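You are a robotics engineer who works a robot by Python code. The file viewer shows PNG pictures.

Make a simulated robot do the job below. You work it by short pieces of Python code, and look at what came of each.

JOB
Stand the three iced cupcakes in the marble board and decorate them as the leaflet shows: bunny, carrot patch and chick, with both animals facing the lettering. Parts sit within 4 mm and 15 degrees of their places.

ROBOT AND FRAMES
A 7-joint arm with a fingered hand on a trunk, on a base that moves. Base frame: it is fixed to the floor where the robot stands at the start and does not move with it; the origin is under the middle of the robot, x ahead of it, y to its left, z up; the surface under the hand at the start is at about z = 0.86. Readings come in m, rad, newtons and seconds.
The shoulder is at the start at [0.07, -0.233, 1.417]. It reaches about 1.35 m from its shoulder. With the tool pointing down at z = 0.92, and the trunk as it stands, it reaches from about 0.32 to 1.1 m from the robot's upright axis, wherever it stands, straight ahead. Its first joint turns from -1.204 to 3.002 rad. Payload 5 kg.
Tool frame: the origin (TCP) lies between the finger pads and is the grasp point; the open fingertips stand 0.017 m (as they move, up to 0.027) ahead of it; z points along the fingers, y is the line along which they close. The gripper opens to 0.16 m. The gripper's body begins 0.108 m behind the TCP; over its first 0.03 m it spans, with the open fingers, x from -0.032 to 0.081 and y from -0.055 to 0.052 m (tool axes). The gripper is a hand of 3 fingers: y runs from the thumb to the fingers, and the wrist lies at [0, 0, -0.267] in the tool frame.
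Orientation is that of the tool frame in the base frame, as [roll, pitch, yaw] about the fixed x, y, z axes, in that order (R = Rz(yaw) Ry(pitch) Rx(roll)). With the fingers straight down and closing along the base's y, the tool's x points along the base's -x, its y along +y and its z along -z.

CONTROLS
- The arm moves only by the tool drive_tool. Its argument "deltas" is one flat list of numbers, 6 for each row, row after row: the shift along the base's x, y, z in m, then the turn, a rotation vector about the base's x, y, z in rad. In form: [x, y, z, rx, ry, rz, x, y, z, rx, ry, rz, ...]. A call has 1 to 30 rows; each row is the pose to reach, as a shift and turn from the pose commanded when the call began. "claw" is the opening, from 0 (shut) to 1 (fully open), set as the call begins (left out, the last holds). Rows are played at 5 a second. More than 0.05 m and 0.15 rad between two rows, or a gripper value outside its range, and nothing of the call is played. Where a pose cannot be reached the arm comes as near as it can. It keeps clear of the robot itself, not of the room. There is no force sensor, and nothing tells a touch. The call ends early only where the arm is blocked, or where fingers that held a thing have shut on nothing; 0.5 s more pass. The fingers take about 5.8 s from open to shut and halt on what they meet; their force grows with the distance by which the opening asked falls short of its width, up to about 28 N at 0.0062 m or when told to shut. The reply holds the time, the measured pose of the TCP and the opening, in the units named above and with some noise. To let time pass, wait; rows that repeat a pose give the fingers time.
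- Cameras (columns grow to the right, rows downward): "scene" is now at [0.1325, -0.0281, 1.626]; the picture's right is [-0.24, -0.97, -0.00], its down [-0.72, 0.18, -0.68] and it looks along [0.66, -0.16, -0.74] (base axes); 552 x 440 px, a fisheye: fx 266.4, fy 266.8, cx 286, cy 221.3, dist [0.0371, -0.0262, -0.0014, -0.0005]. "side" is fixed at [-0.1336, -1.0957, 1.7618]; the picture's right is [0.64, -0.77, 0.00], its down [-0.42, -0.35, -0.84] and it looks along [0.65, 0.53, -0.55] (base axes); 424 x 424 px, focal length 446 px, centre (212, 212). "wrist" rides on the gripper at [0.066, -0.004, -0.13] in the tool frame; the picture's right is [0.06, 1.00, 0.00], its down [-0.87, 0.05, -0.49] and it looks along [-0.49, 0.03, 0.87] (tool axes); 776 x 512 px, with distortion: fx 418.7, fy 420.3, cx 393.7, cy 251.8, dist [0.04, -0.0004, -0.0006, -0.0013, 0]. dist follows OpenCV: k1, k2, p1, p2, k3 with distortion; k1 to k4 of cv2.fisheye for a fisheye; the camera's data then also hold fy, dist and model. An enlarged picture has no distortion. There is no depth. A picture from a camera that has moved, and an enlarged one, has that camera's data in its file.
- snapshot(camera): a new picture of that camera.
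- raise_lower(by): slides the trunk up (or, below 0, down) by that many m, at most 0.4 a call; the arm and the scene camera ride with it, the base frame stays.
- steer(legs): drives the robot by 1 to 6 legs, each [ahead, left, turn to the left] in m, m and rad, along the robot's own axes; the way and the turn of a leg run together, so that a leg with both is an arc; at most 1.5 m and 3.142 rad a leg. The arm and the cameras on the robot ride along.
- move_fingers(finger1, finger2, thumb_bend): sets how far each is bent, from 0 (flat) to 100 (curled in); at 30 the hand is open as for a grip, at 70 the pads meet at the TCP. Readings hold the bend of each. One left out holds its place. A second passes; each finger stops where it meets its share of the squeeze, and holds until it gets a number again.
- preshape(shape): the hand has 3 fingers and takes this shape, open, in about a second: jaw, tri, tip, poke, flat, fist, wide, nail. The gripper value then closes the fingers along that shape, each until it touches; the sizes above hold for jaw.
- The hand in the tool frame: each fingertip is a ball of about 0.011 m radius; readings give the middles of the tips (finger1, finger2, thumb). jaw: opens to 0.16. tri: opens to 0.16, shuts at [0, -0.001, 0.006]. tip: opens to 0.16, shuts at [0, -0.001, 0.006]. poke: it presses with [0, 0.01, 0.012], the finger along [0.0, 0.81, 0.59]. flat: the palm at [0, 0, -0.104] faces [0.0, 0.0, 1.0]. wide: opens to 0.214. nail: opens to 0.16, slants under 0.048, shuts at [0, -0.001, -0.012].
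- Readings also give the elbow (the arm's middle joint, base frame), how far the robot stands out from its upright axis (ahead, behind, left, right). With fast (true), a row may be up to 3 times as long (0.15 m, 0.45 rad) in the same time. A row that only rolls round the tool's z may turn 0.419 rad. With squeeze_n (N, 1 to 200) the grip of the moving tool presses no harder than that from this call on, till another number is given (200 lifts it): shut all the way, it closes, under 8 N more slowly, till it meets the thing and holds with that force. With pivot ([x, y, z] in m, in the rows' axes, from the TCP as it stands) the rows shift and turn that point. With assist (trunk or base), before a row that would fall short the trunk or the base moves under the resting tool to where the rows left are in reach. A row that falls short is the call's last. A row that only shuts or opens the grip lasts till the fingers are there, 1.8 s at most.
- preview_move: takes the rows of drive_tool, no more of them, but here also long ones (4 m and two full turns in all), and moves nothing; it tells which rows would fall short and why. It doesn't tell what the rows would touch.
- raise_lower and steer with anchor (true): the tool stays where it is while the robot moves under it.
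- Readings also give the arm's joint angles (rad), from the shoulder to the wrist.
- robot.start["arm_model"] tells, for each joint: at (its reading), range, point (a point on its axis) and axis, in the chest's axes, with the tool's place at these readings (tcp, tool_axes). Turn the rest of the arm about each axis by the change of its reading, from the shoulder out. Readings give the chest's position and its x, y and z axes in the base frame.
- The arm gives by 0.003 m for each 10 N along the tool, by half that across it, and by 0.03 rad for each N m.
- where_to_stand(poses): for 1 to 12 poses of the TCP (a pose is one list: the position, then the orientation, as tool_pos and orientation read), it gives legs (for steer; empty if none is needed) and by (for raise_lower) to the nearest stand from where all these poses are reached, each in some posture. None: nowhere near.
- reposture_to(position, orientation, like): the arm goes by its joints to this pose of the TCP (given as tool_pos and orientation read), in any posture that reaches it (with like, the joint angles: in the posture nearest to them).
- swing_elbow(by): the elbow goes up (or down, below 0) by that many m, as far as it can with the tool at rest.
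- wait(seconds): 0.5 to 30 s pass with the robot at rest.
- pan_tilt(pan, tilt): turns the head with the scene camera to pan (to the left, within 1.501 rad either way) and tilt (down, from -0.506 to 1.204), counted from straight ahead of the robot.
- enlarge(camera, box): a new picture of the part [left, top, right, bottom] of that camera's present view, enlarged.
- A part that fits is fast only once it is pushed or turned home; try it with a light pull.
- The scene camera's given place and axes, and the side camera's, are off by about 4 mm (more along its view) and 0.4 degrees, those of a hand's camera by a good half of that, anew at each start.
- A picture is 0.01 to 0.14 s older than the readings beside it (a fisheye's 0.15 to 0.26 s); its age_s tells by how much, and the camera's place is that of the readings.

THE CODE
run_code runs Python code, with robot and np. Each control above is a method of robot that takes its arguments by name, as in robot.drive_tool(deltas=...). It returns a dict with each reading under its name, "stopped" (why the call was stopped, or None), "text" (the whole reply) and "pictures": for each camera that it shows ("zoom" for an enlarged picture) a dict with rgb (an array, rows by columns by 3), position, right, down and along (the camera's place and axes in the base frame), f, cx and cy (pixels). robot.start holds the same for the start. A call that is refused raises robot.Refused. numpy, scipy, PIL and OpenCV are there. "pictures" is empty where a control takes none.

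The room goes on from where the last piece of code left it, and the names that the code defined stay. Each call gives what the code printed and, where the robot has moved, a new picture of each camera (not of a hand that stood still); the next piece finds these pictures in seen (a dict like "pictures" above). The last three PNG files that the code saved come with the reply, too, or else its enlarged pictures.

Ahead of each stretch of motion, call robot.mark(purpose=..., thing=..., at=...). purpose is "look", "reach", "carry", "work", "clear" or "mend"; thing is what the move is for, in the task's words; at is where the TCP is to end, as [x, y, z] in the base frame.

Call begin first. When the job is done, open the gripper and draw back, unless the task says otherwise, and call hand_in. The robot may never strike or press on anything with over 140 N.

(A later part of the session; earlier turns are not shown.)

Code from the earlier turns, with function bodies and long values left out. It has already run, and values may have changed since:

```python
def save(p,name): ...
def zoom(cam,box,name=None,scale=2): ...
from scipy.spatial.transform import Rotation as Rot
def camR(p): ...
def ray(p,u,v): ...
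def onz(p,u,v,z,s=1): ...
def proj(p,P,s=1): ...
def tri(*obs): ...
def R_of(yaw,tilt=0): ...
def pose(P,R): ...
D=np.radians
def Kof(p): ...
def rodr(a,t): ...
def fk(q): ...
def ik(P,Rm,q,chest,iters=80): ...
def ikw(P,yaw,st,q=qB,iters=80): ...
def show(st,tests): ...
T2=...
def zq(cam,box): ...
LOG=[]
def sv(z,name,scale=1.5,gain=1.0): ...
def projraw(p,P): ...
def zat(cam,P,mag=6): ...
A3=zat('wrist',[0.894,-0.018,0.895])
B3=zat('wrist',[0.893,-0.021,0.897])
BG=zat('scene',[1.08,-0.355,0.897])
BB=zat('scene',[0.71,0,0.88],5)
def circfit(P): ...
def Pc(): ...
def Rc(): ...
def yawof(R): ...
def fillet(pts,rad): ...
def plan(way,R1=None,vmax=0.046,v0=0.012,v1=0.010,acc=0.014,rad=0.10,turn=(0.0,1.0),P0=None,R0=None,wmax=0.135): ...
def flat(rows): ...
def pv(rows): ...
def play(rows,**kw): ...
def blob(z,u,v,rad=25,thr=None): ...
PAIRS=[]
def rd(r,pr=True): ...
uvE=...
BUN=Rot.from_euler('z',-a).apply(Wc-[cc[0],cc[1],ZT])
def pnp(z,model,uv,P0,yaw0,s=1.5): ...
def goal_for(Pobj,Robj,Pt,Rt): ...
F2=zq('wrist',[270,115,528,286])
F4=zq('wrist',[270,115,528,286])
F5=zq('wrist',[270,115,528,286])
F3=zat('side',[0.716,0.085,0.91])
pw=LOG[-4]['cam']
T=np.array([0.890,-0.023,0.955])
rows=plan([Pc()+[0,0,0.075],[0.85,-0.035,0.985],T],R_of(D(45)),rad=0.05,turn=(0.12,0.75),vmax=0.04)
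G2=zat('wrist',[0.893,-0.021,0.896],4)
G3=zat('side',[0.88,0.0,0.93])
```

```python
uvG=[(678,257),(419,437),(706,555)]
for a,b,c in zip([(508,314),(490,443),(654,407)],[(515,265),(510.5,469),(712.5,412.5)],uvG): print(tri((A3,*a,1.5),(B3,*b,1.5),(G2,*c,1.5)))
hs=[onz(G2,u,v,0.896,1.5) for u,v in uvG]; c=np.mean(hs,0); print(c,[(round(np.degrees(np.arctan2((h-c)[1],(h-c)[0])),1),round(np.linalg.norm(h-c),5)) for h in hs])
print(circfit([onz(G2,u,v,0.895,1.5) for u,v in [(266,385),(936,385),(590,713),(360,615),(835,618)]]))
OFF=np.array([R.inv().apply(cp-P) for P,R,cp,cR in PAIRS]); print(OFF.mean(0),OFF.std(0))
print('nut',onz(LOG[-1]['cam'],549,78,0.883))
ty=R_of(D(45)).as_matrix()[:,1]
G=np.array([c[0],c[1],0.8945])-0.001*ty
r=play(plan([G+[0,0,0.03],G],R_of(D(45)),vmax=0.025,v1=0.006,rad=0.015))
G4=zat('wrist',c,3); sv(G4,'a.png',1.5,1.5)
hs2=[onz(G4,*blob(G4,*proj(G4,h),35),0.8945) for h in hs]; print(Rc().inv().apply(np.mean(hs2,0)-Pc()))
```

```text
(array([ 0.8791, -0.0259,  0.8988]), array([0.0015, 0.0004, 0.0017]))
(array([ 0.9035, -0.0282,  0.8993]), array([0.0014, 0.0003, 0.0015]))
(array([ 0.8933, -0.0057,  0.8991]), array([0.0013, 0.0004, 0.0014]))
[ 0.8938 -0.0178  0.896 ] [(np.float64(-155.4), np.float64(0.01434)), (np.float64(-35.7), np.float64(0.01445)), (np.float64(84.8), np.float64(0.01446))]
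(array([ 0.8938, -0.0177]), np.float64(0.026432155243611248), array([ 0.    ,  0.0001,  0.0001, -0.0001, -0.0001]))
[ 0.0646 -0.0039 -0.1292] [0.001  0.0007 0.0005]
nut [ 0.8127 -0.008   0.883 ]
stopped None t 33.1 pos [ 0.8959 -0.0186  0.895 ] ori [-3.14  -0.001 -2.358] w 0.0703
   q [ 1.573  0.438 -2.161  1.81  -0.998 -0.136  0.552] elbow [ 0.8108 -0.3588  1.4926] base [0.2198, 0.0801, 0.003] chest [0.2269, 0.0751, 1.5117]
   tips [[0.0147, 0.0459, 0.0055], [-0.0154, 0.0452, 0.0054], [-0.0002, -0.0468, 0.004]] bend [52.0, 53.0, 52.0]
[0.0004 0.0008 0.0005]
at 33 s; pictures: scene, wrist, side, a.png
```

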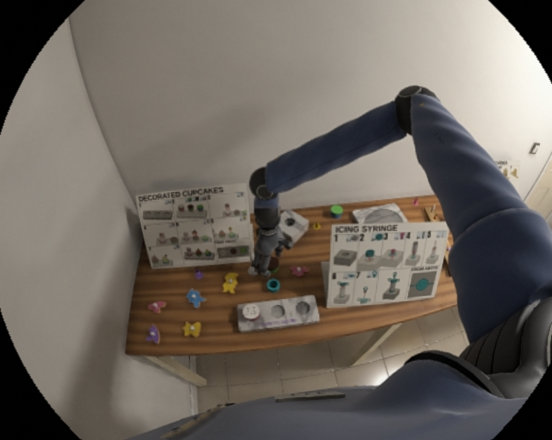

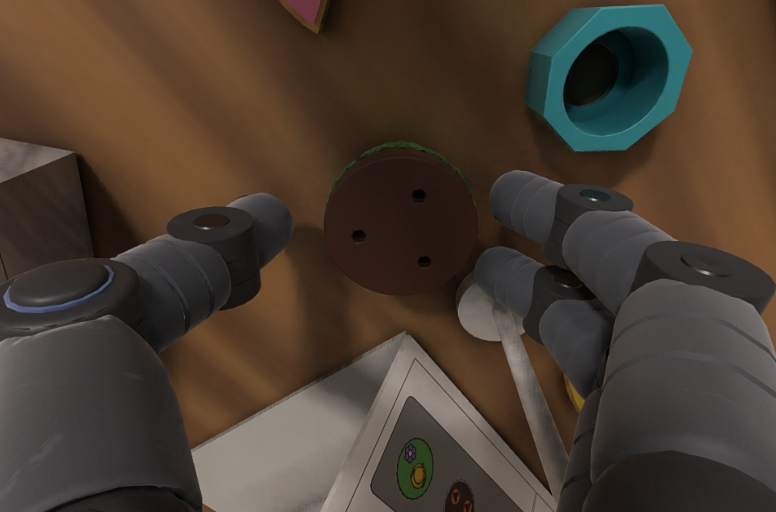

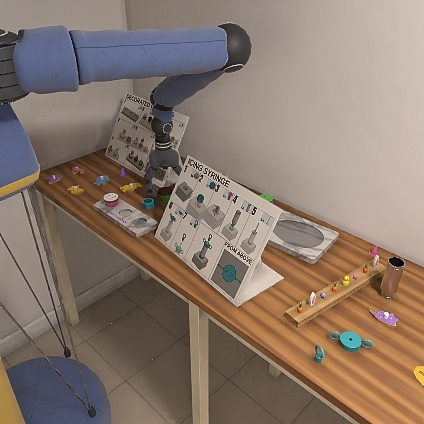

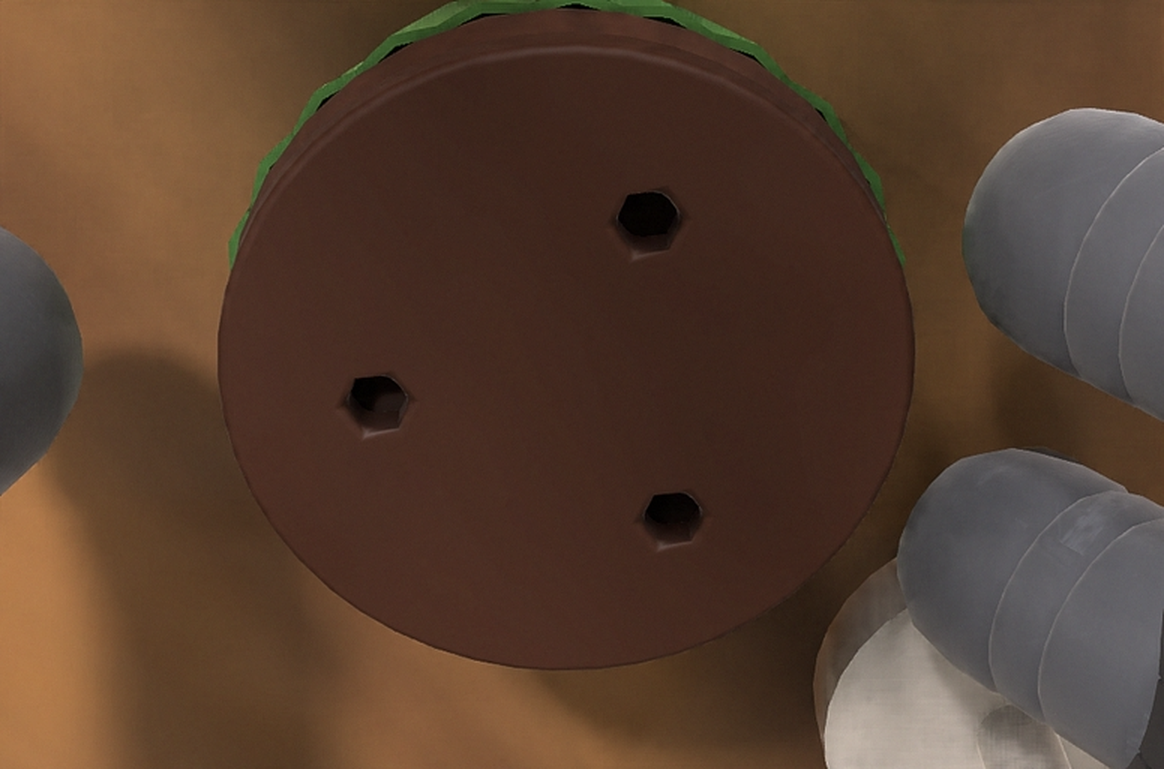

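```python
d=Rc().apply([0.0033,0,0])
r=play([np.r_[d,0,0,0],np.r_[d,0,0,0]],claw=0.0,squeeze_n=9)
G5=zq('wrist',[270,140,528,311]); sv(G5,'a.png',1.5,1.5)
```

```text
stopped None t 34.0 pos [ 0.892  -0.0201  0.8942] ori [-3.14  -0.001 -2.358] w 0.0531
   q [ 1.574  0.443 -2.161  1.819 -0.998 -0.141  0.553] elbow [ 0.8081 -0.3642  1.4914] base [0.2198, 0.0801, 0.003] chest [0.2268, 0.0749, 1.5117]
   tips [[0.0145, 0.0374, 0.0069], [-0.015, 0.0368, 0.0059], [-0.0004, -0.0384, 0.0052]] bend [57.0, 57.0, 57.0]
at 34 s; pictures: scene, wrist, side, a.png
```

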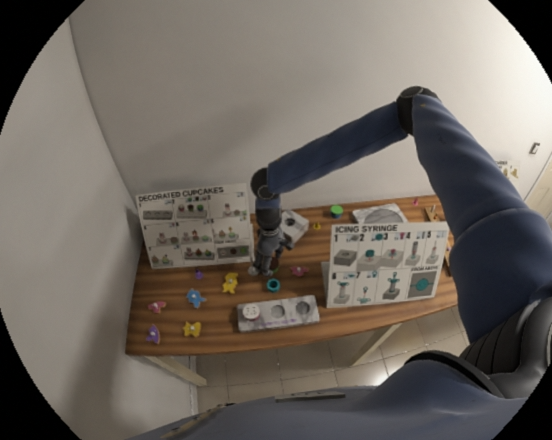

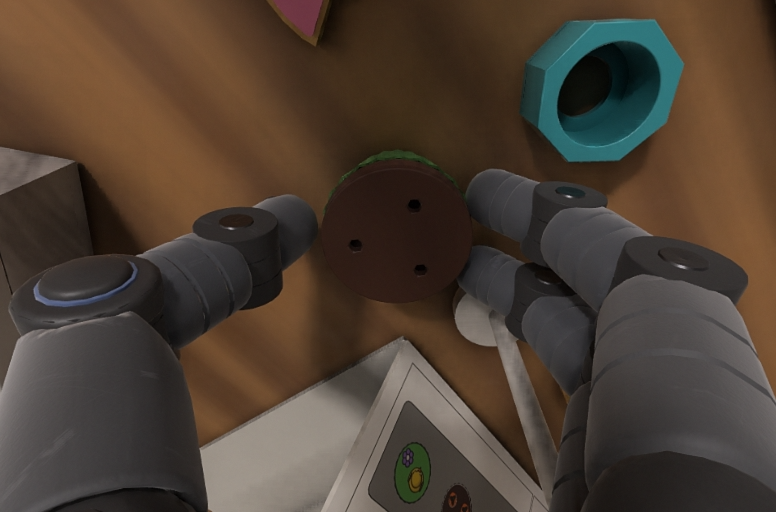

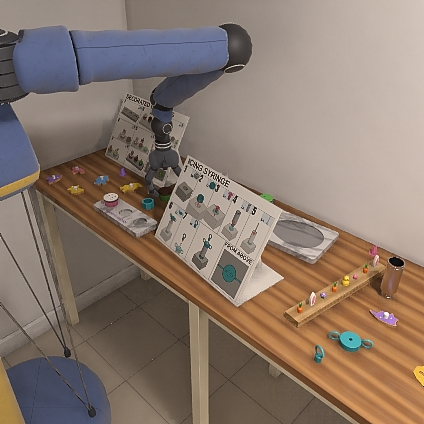

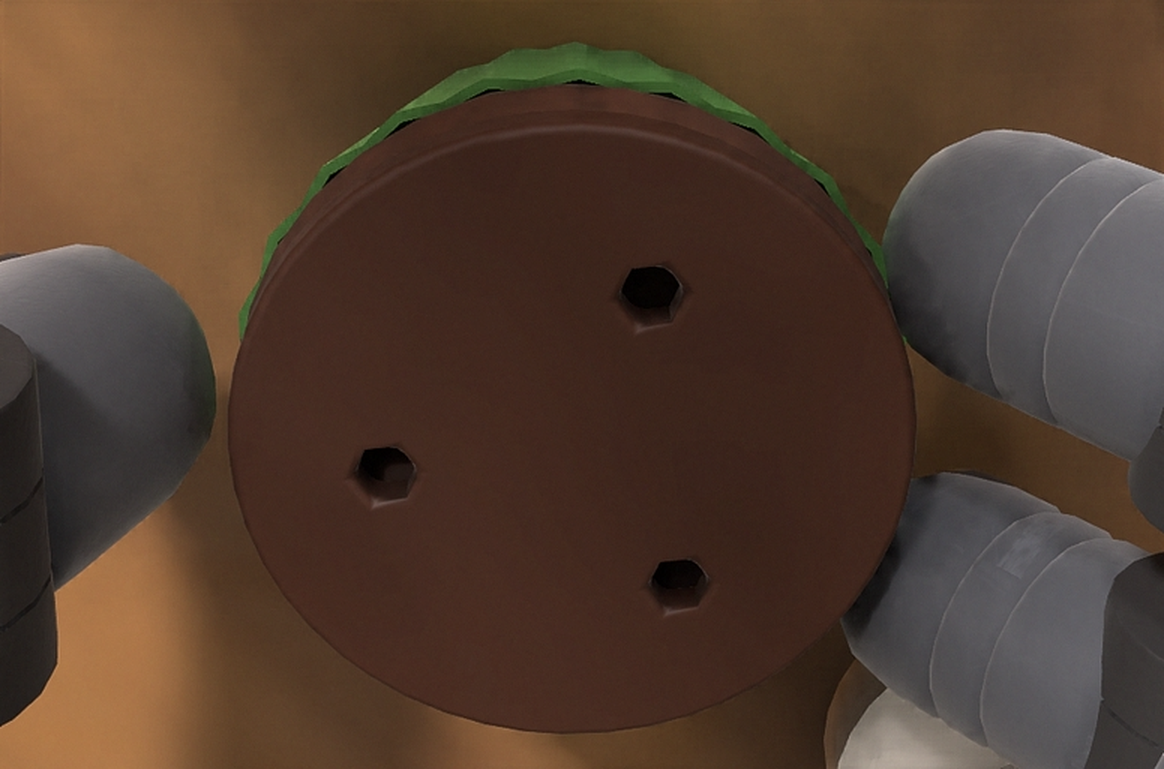

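```python
r=play(np.zeros((2,6)),claw=0.0)
G6=zq('wrist',[270,140,528,311])
if r['grip_width']<0.049:
    R1=R_of(D(yawof(Rc())+31))
    T=np.array([0.7065,-0.0025,0.945])
    rows=plan([Pc()+[-0.003,-0.003,0.075],T+[0,0,0.024],T],R1,rad=0.04,turn=(0.25,0.9),vmax=0.035)
    t=pv(rows)
    robot.mark(purpose='carry',thing='carrot patch cupcake',at=[T[0],T[1],0.906])
    r=play(rows)
    H2=zq('wrist',[270,125,528,296]); sv(H2,'a.png',1.5,1.5)
    H3=zat('side',[0.71,0.0,0.91]); sv(H3,'c.png',2,1.3)
```

```text
stopped None t 35.0 pos [ 0.892  -0.0203  0.8942] ori [-3.14  -0.001 -2.358] w 0.045
   q [ 1.574  0.443 -2.161  1.819 -0.998 -0.141  0.553] elbow [ 0.8081 -0.3642  1.4914] base [0.2198, 0.0801, 0.003] chest [0.2269, 0.0748, 1.5117]
   tips [[0.0151, 0.0331, 0.006], [-0.015, 0.0337, 0.006], [0.0004, -0.0343, 0.0048]] bend [58.0, 59.0, 59.0]
9 rows: every row is in reach
stopped None t 37.3 pos [ 0.708  -0.0047  0.9465] ori [-3.141 -0.002 -1.815] w 0.0453
   q [ 1.618  0.421 -2.199  2.232 -1.049 -0.325  0.389] elbow [ 0.8149 -0.353   1.5193] base [0.2198, 0.0801, 0.003] chest [0.2251, 0.0742, 1.5174]
   tips [[0.0151, 0.0331, 0.006], [-0.015, 0.0337, 0.006], [0.0004, -0.0343, 0.0048]] bend [58.0, 59.0, 59.0]
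at 37 s; pictures: scene, wrist, side, a.png, c.png
```

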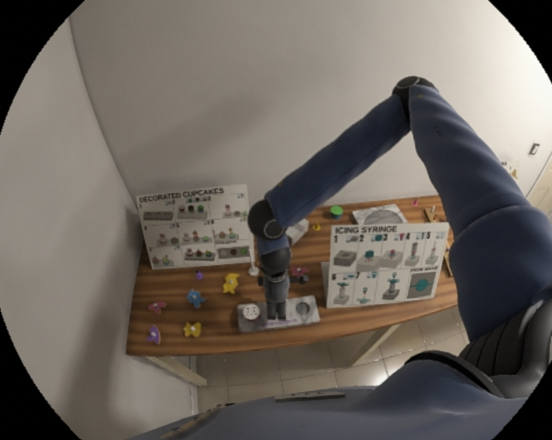

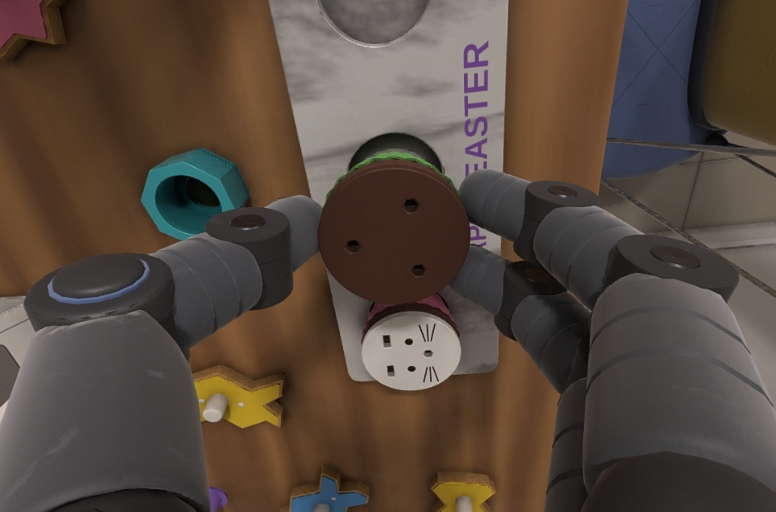

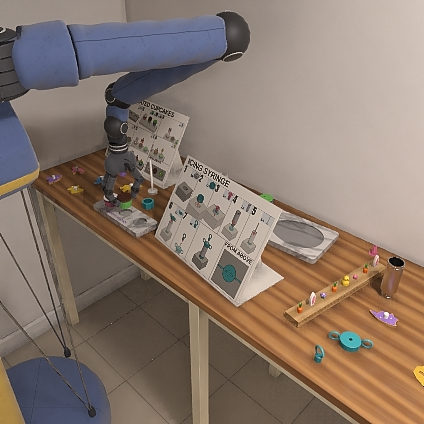

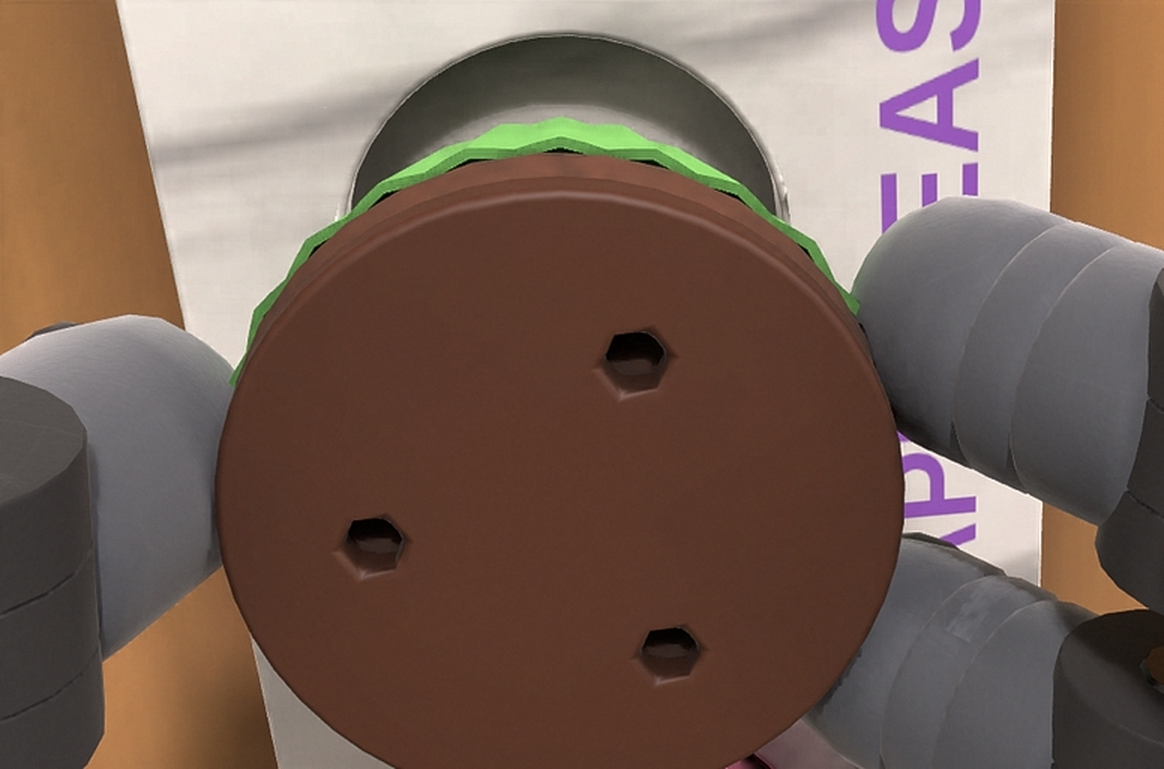

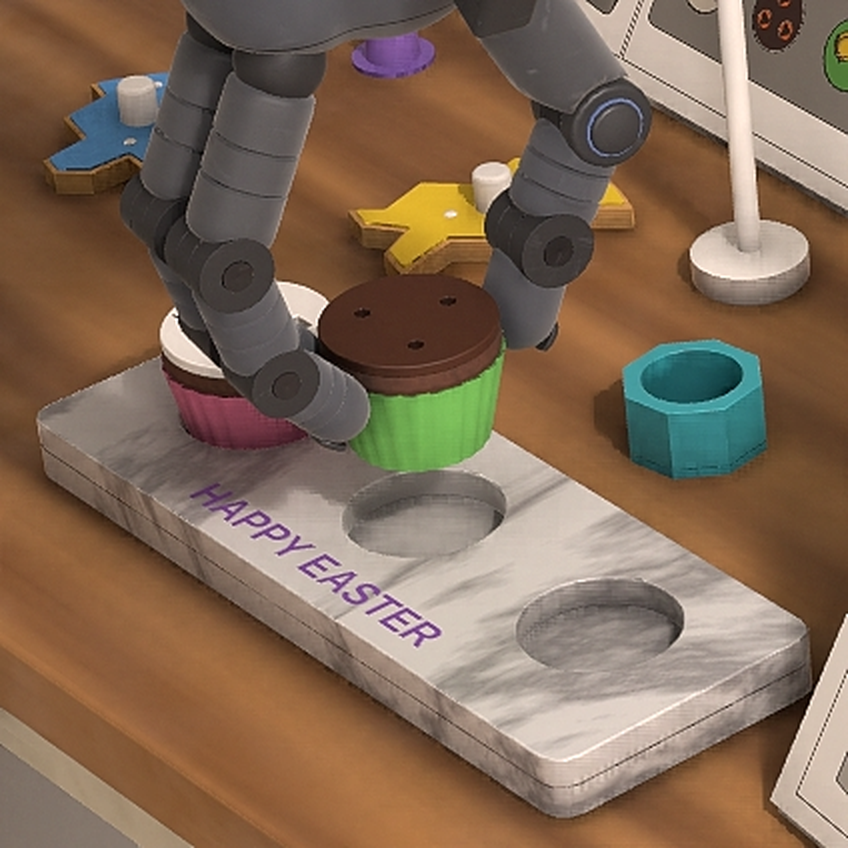

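```python
H4=zat('wrist',[0.716,0.082,0.907],4); H5=zq('wrist',[300,0,600,198])
def circ_by_radius(z,uv,rad,z0,s=1.5):
    c,r_,res=circfit([onz(z,u-.25,v-.25,z0,s) for u,v in uv]); o=np.array(z['position'])
    return o+(np.r_[c,z0]-o)*rad/r_,np.abs(res).max()
ck,e=circ_by_radius(H2,[(216,490),(905,490),(250,630),(330,722),(400,765),(720,766),(800,712),(866,625)],0.02645,0.947); print(ck,e)
hs=[onz(H2,u,v,ck[2]+0.001,1.5) for u,v in [(637,363),(372,548),(671,655)]]; c=np.mean(hs,0)
an=[np.degrees(np.arctan2((h-c)[1],(h-c)[0])) for h in hs]; print(c,an)
hc,hr,res=circfit([onz(H2,u,v,0.880,1.5) for u,v in [(345,195),(382,117),(470,51),(565,32),(660,51),(745,115),(789,205)]]); print(hc,hr,res)
a=onz(H2,1055,0,0.88,1.5);b=onz(H2,1040,585,0.88,1.5);print(np.degrees(np.arctan2(-(b-a)[0],(b-a)[1])))
cyaw=np.mean([(x+60)%120-60 for x in an]); print(cyaw)
T,R1=goal_for(c,Rot.from_euler('z',D(cyaw)),[hc[0],hc[1],0.9075],Rot.from_euler('z',D(-4.5))); print(T,T-Pc())
rows=plan([T+[0,0,0.02],T],R1,vmax=0.012,v0=0.008,v1=0.004,acc=0.004,turn=(0,0.5),rad=0.006)
r=play(rows)
H6=zq('wrist',[270,125,528,296]); sv(H6,'a.png',1.5,1.5)
H3=zat('side',[0.71,0.0,0.91]); sv(H3,'c.png',2,1.3)
```

```text
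[ 0.7086 -0.0012  0.9454] 0.00027852801496688895
[ 0.7085 -0.0013  0.9464] [np.float64(-123.05908856695535), np.float64(-2.9797384832626905), np.float64(116.87804866222596)]
[0.7084 0.0017] 0.02462480085176863 [-0.0001  0.0001  0.     -0.0001 -0.     -0.      0.    ]
-4.589580279571049
-3.0535927959973557
[ 0.7078 -0.0016  0.9076] [-0.0002  0.0031 -0.0389]
stopped None t 38.7 pos [ 0.7073 -0.0003  0.9071] ori [ 3.139 -0.002 -1.839] w 0.0453
   q [ 1.553  0.412 -2.213  2.176 -1.026 -0.367  0.368] elbow [ 0.8166 -0.3494  1.4852] base [0.2198, 0.0801, 0.003] chest [0.2247, 0.0744, 1.5173]
   tips [[0.0151, 0.0331, 0.006], [-0.015, 0.0337, 0.006], [0.0004, -0.0343, 0.0048]] bend [58.0, 59.0, 59.0]
at 39 s; pictures: scene, wrist, side, a.png, c.png
```

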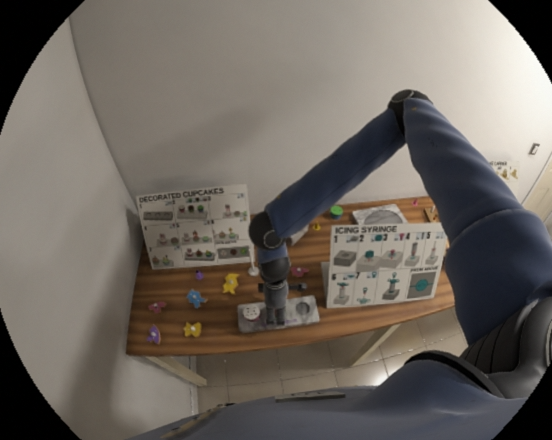

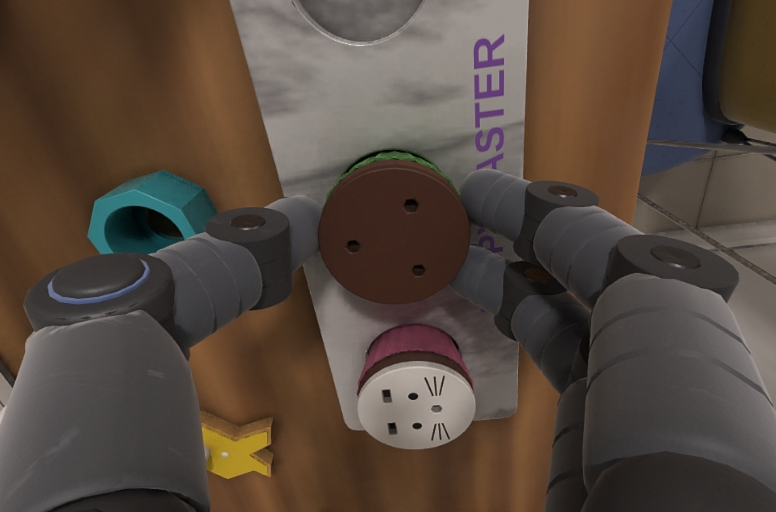

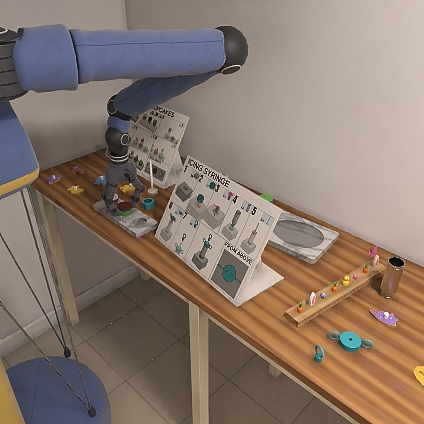

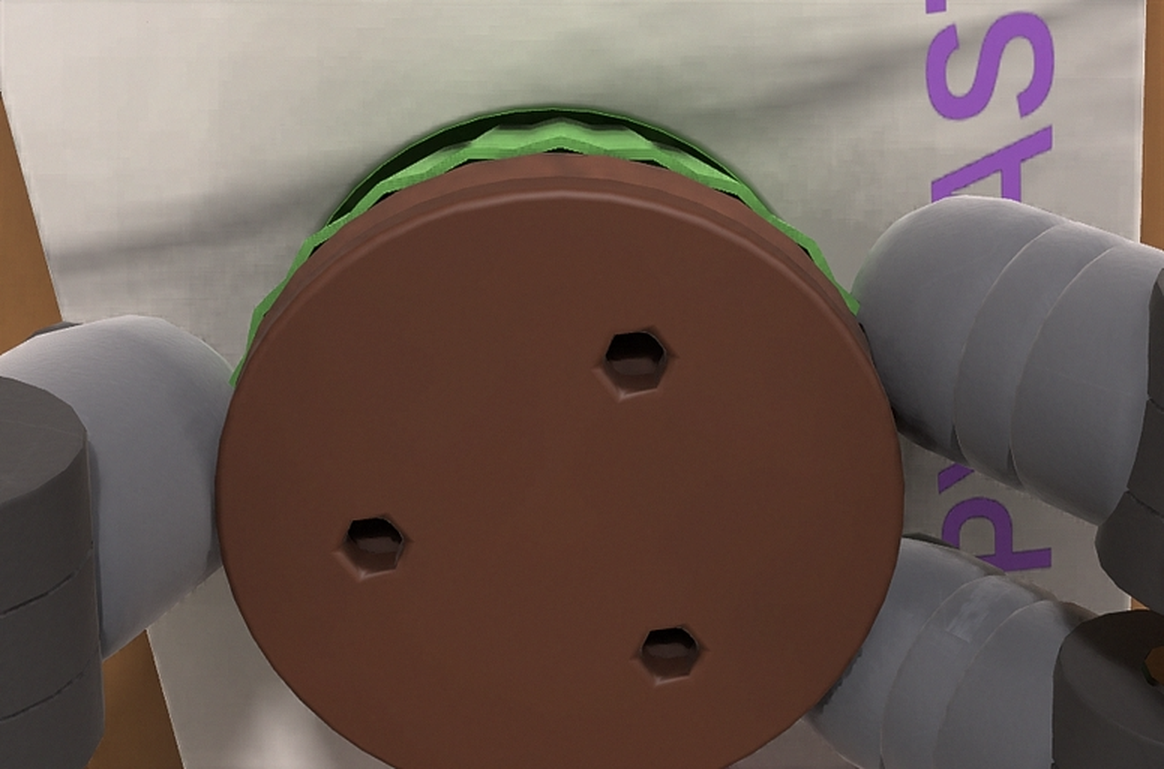

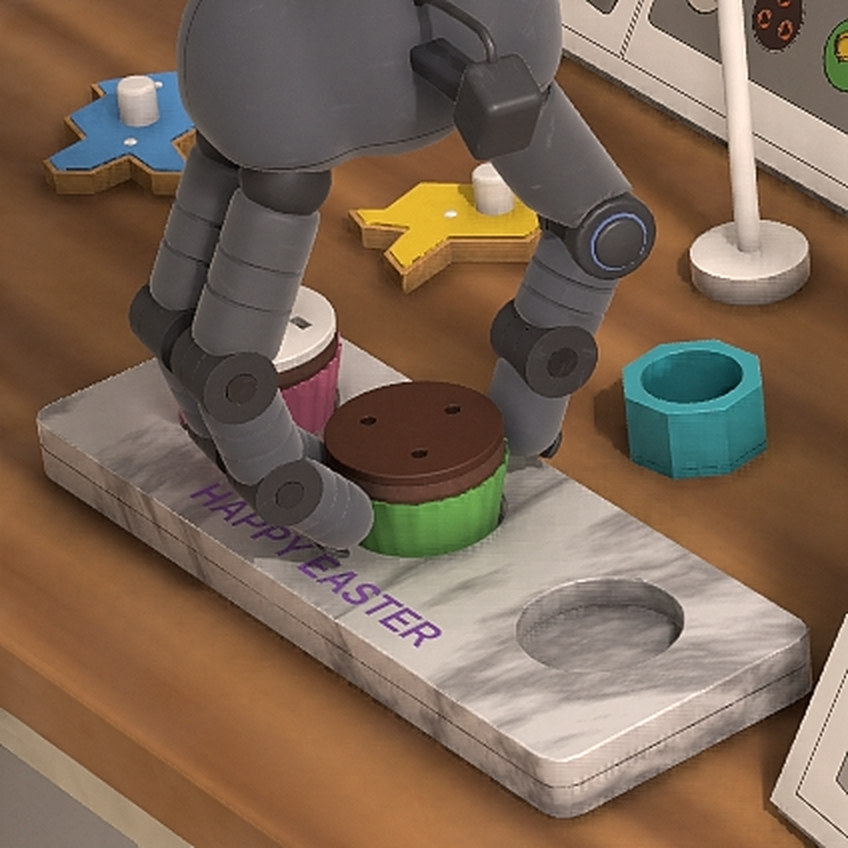

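```python
robot.mark(purpose='clear',thing='carrot patch cupcake',at=[0.71,0.0,1.0])
r=play(np.zeros((1,6)),claw=0.44)
I1=zq('wrist',[270,140,528,311]); I2=zat('wrist',[0.716,0.082,0.907],4); I3=zq('wrist',[300,0,600,198])
sv(I1,'a.png',1.5,1.5)
gc=onz(BG,505,517,0.897,2); print('green',gc,'choc by same cam',onz(BB,508,52,0.897,2))
sl=onz(BG,483,517,0.897,2);ho=onz(BG,549,517,0.897,2);print(sl,ho,np.degrees(np.arctan2(-(sl-ho)[0],(sl-ho)[1])))
print('wall',onz(BG,400,468,0.859,2),onz(BG,700,436,0.859,2),'tray',onz(BG,690,550,0.878,2),onz(BG,760,680,0.878,2),'nozzle',onz(BG,275,715,0.86,2))
# stand 2
st2=(0.25,-0.09,0.1,-0.22)
show(st2,T2+[('g',[1.088,-0.35,0.894],-32),('gR',[0.70,-0.085,0.906],-55),('gRhi',[0.72,-0.085,1.2],-50)])
```

```text
stopped None t 39.9 pos [ 0.7073 -0.0003  0.9076] ori [ 3.139  0.    -1.839] w 0.0697
   q [ 1.553  0.414 -2.211  2.178 -1.026 -0.367  0.368] elbow [ 0.8166 -0.3494  1.4852] base [0.2198, 0.0801, 0.003] chest [0.2234, 0.0755, 1.5161]
   tips [[0.0148, 0.0449, 0.0076], [-0.0152, 0.0449, 0.0062], [-0.0003, -0.0471, 0.0044]] bend [53.0, 53.0, 53.0]
green [ 1.1019 -0.3535  0.897 ] choc by same cam [ 0.8959 -0.0196  0.897 ]
[ 1.1039 -0.3453  0.897 ] [ 1.098  -0.3701  0.897 ] -13.440780921745347
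wall [ 1.1729 -0.3407  0.859 ] [ 1.162  -0.4679  0.859 ] tray [ 1.0851 -0.4267  0.878 ] [ 1.0155 -0.4251  0.878 ] nozzle [ 1.0558 -0.2489  0.86  ]
(0.25, -0.09, 0.1, -0.22)
   greenHi  [ 1.9   0.35 -2.05  1.53 -1.22  0.33  0.94] 0.0 [ 0.73 -0.6   1.68] m 0.25
   green    [ 1.39  0.29 -1.87  1.19 -1.18 -0.02  0.69] 0.0 [ 0.76 -0.58  1.41] m 0.29
   L        [ 1.48 -0.23 -1.98  1.83 -1.21 -0.19  0.34] 0.0 [ 0.82 -0.29  1.46] m 0.17
   R        [ 1.42  0.08 -2.05  2.04 -1.18 -0.35  0.22] 0.0 [ 0.8  -0.46  1.42] m 0.28
   Rhi      [ 2.    0.1  -1.89  2.26 -1.09  0.17  0.43] 0.0 [ 0.76 -0.47  1.75] m 0.25
   over     [ 1.98  0.52 -2.    2.22 -1.19  0.16 -0.49] 0.0 [ 0.67 -0.68  1.71] m 0.28
   over2    [ 2.    0.88 -2.05  2.16 -1.3   0.15 -1.26] 0.0 [ 0.53 -0.81  1.67] m 0.17
   r0hi     [ 2.07  1.29 -2.09  2.02 -1.47  0.11 -2.4 ] 0.0042 [ 0.32 -0.89  1.6 ] m 0.0
   r0       [ 1.22  1.28 -1.74  1.87 -1.11 -0.23 -2.56] 0.0 [ 0.33 -0.89  1.45] m 0.35
   r7       [ 1.48  0.76 -2.08  1.09 -1.03  0.2  -2.69] 0.0 [ 0.61 -0.78  1.47] m 0.31
   r7hi     [ 1.62  0.81 -2.08  1.2  -1.14  0.21 -2.67] 0.0 [ 0.58 -0.8   1.53] m 0.33
   r7hi2    [ 1.97  0.9  -2.11  1.65 -1.33  0.23 -2.22] 0.0 [ 0.52 -0.82  1.65] m 0.14
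   g        [ 1.4   0.29 -1.87  1.18 -1.18 -0.02  1.25] 0.0 [ 0.76 -0.57  1.42] m 0.28
   gR       [ 1.39  0.1  -2.01  2.04 -1.24 -0.36  2.66] 0.0 [ 0.8  -0.48  1.4 ] m 0.23
   gRhi     [ 1.97  0.12 -1.85  2.26 -1.14  0.16  2.78] 0.0 [ 0.77 -0.48  1.73] m 0.22
at 40 s; pictures: scene, wrist, side, a.png
```

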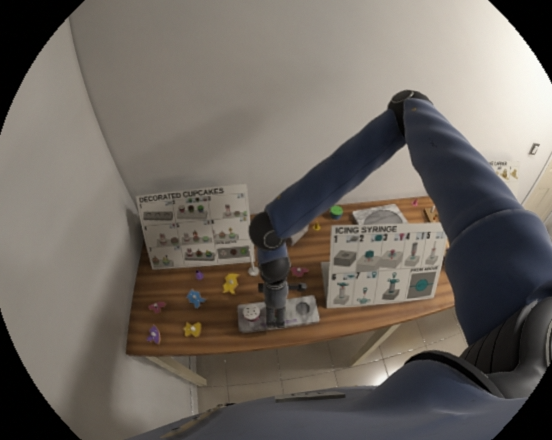

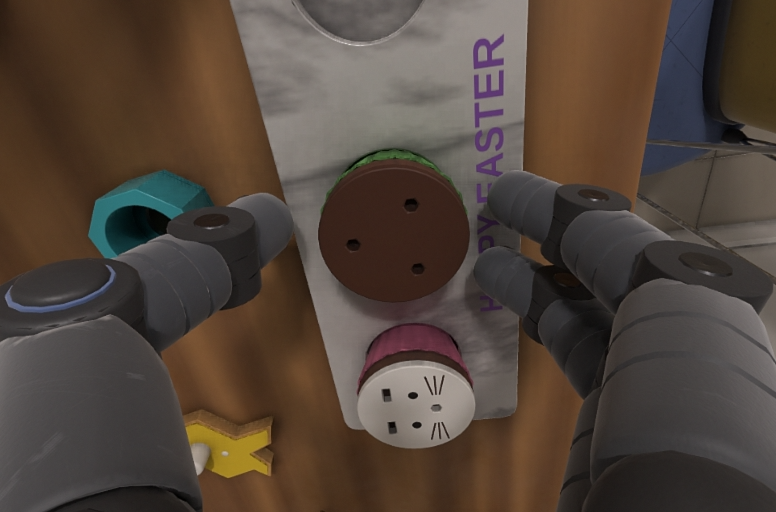

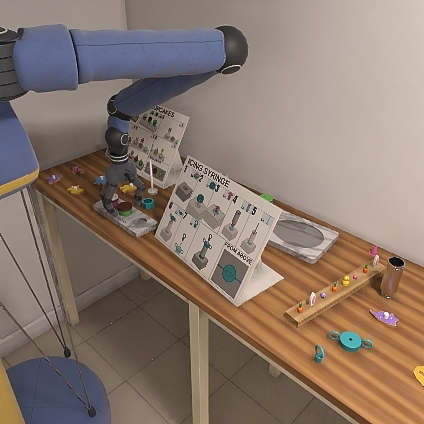

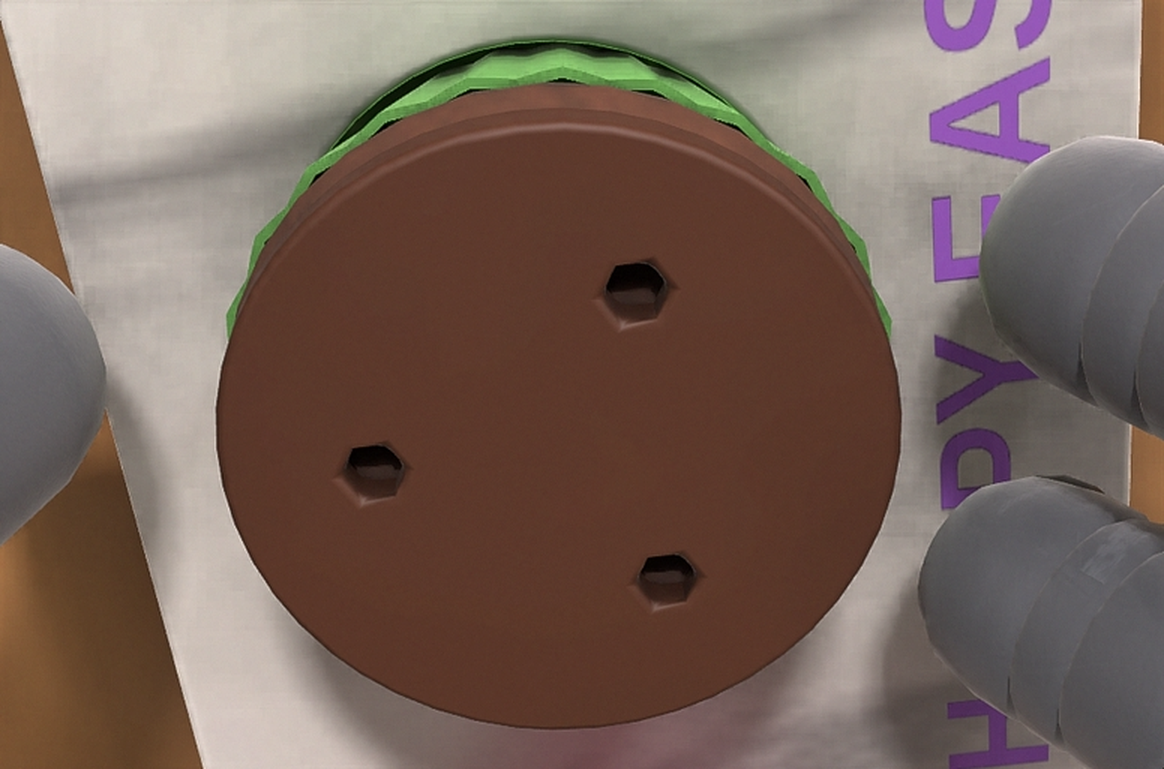

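```python
sv(zat('scene',Pc()+[0,0,0.14],3),'a.png',2,1.5); sv(zat('side',Pc()+[0,0,0.16],3),'b.png',2,1.4); sv(zat('side',[1.15,-0.45,0.87],4),'c.png',2,1.0)
```

```text
at 40 s; pictures: a.png, b.png, c.png
```

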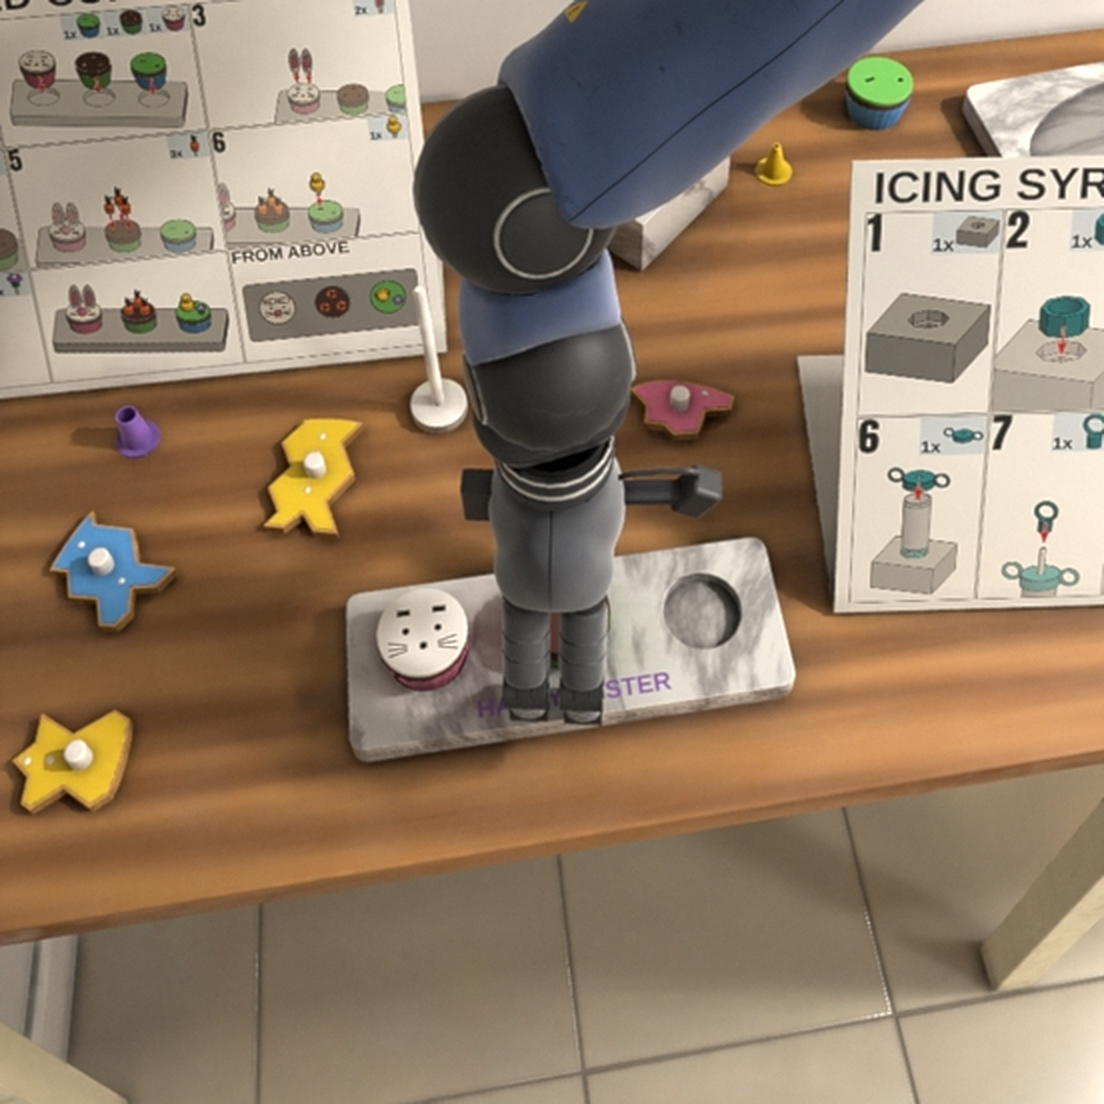

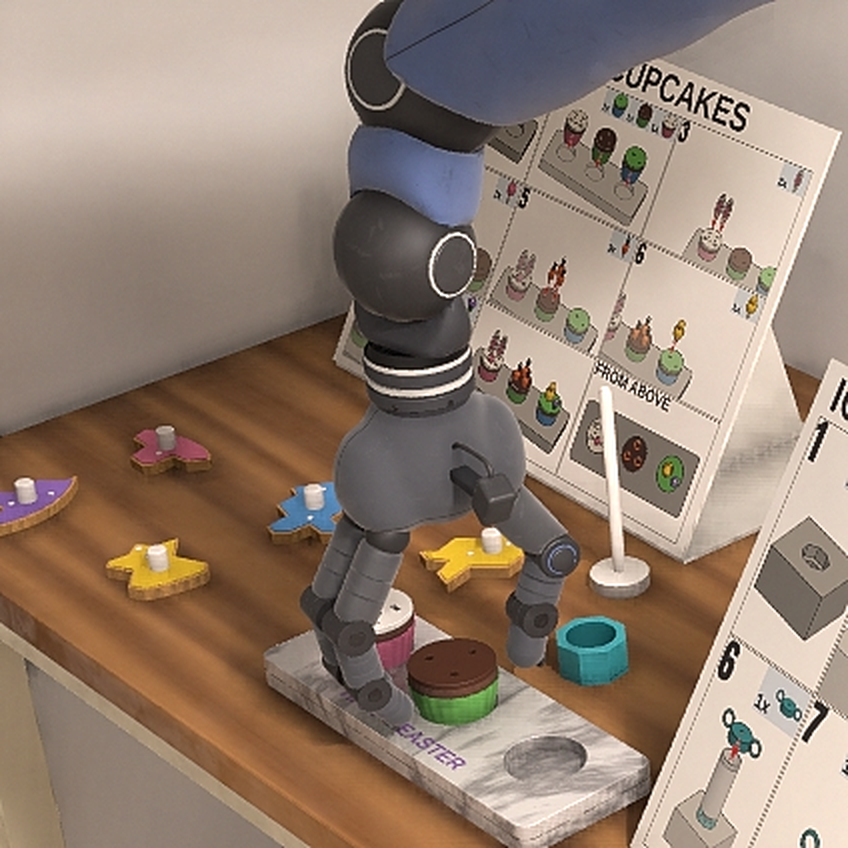

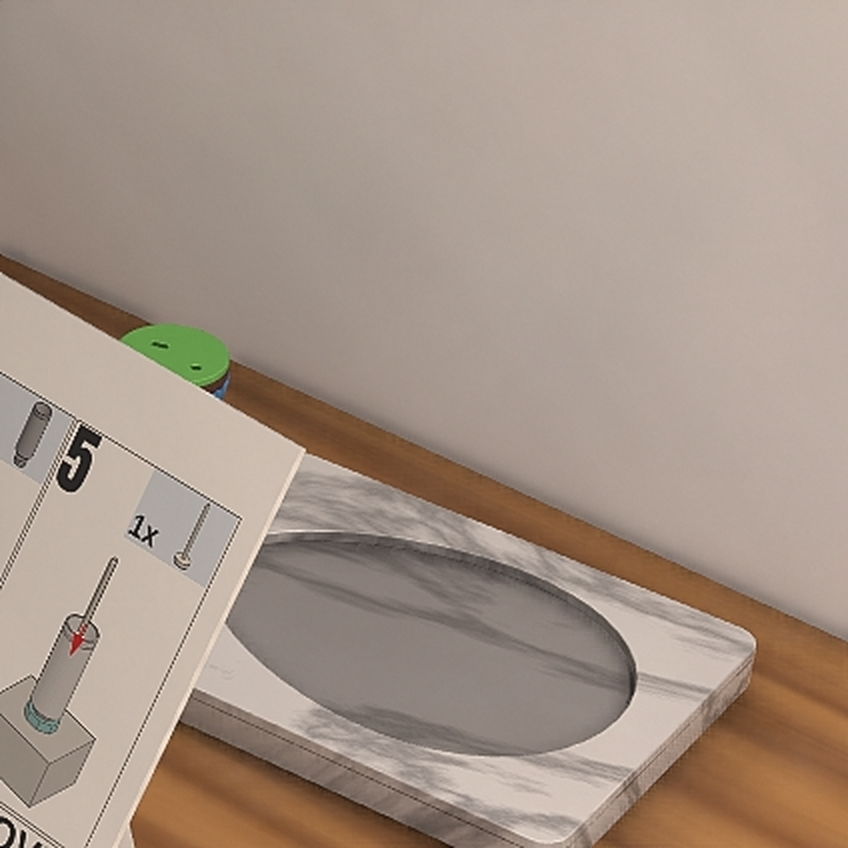

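```python
rows=plan([Pc()+[0,0,0.10],[0.82,-0.04,1.07],[0.96,-0.075,1.07]],R_of(D(-10)),rad=0.06,turn=(0.12,1.0))
t=pv(rows)
if 'fall short: row' not in t:
    robot.mark(purpose='reach',thing='chick cupcake',at=[1.099,-0.353,0.895])
    r=play(rows)
    r=rd(robot.steer(legs=[[0.0485,-0.1657,-0.22]]))
```

```text
14 rows: every row is in reach
stopped None t 43.0 pos [ 0.9605 -0.0746  1.0691] ori [ 3.141 -0.009  2.965] w 0.07
   q [ 1.766  0.562 -2.046  1.827 -1.176  0.07   1.419] elbow [ 0.7738 -0.4199  1.5944] base [0.2198, 0.0801, 0.003] chest [0.2267, 0.0744, 1.5155]
   tips [[0.0148, 0.0449, 0.0076], [-0.0149, 0.0457, 0.0062], [-0.0003, -0.0471, 0.0044]] bend [53.0, 53.0, 53.0]
stopped None t 44.9 pos [ 0.9422 -0.3988  1.0691] ori [-3.136 -0.002  2.751] w 0.0701
   q [ 1.768  0.557 -2.046  1.829 -1.178  0.065  1.422] elbow [ 0.6891 -0.7021  1.5977] base [0.25, -0.0926, -0.206] chest [0.2562, -0.0961, 1.5155]
at 45 s; pictures: scene, wrist, side
```

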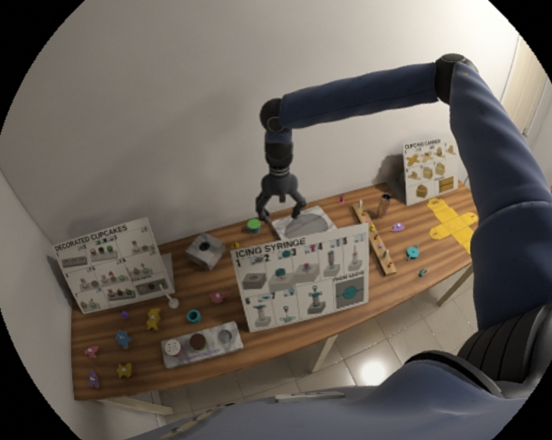

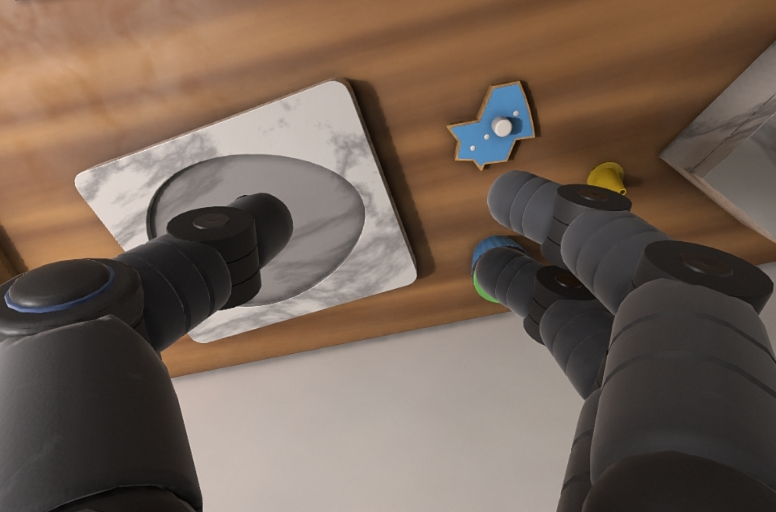

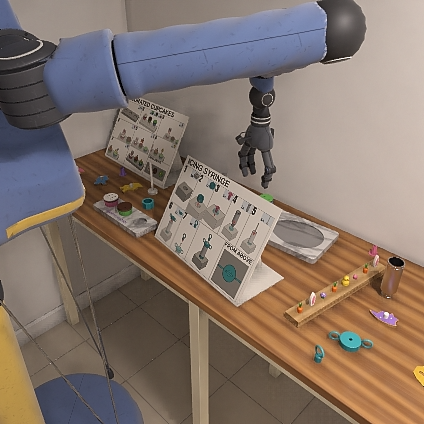

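```python
pw=LOG[-1]['cam']; print('edge',onz(pw,180,377,0.859),onz(pw,508,312,0.859))
R1=R_of(D(-22))
rows=plan([[1.05,-0.36,1.0],[1.088,-0.352,0.955]],R1,vmax=0.04)
t=pv(rows)
if 'fall short: row' not in t:
    r=play(rows)
    J2=zat('wrist',[1.099,-0.353,0.896],4); sv(J2,'a.png',1.5,1.2)
```

```text
edge [ 1.1356 -0.7152  0.859 ] [ 1.1627 -0.3533  0.859 ]
7 rows: every row is in reach
stopped None t 47.2 pos [ 1.0855 -0.3527  0.9555] ori [ 3.138 -0.001  2.759] w 0.0701
   q [ 1.597  0.302 -2.08   1.339 -1.082  0.133  1.232] elbow [ 0.7755 -0.5833  1.5124] base [0.25, -0.0921, -0.206] chest [0.2567, -0.0979, 1.5154]
   tips [[0.0148, 0.0449, 0.0076], [-0.0149, 0.0457, 0.0062], [-0.0003, -0.0471, 0.0044]] bend [53.0, 53.0, 53.0]
at 47 s; pictures: scene, wrist, side, a.png
```

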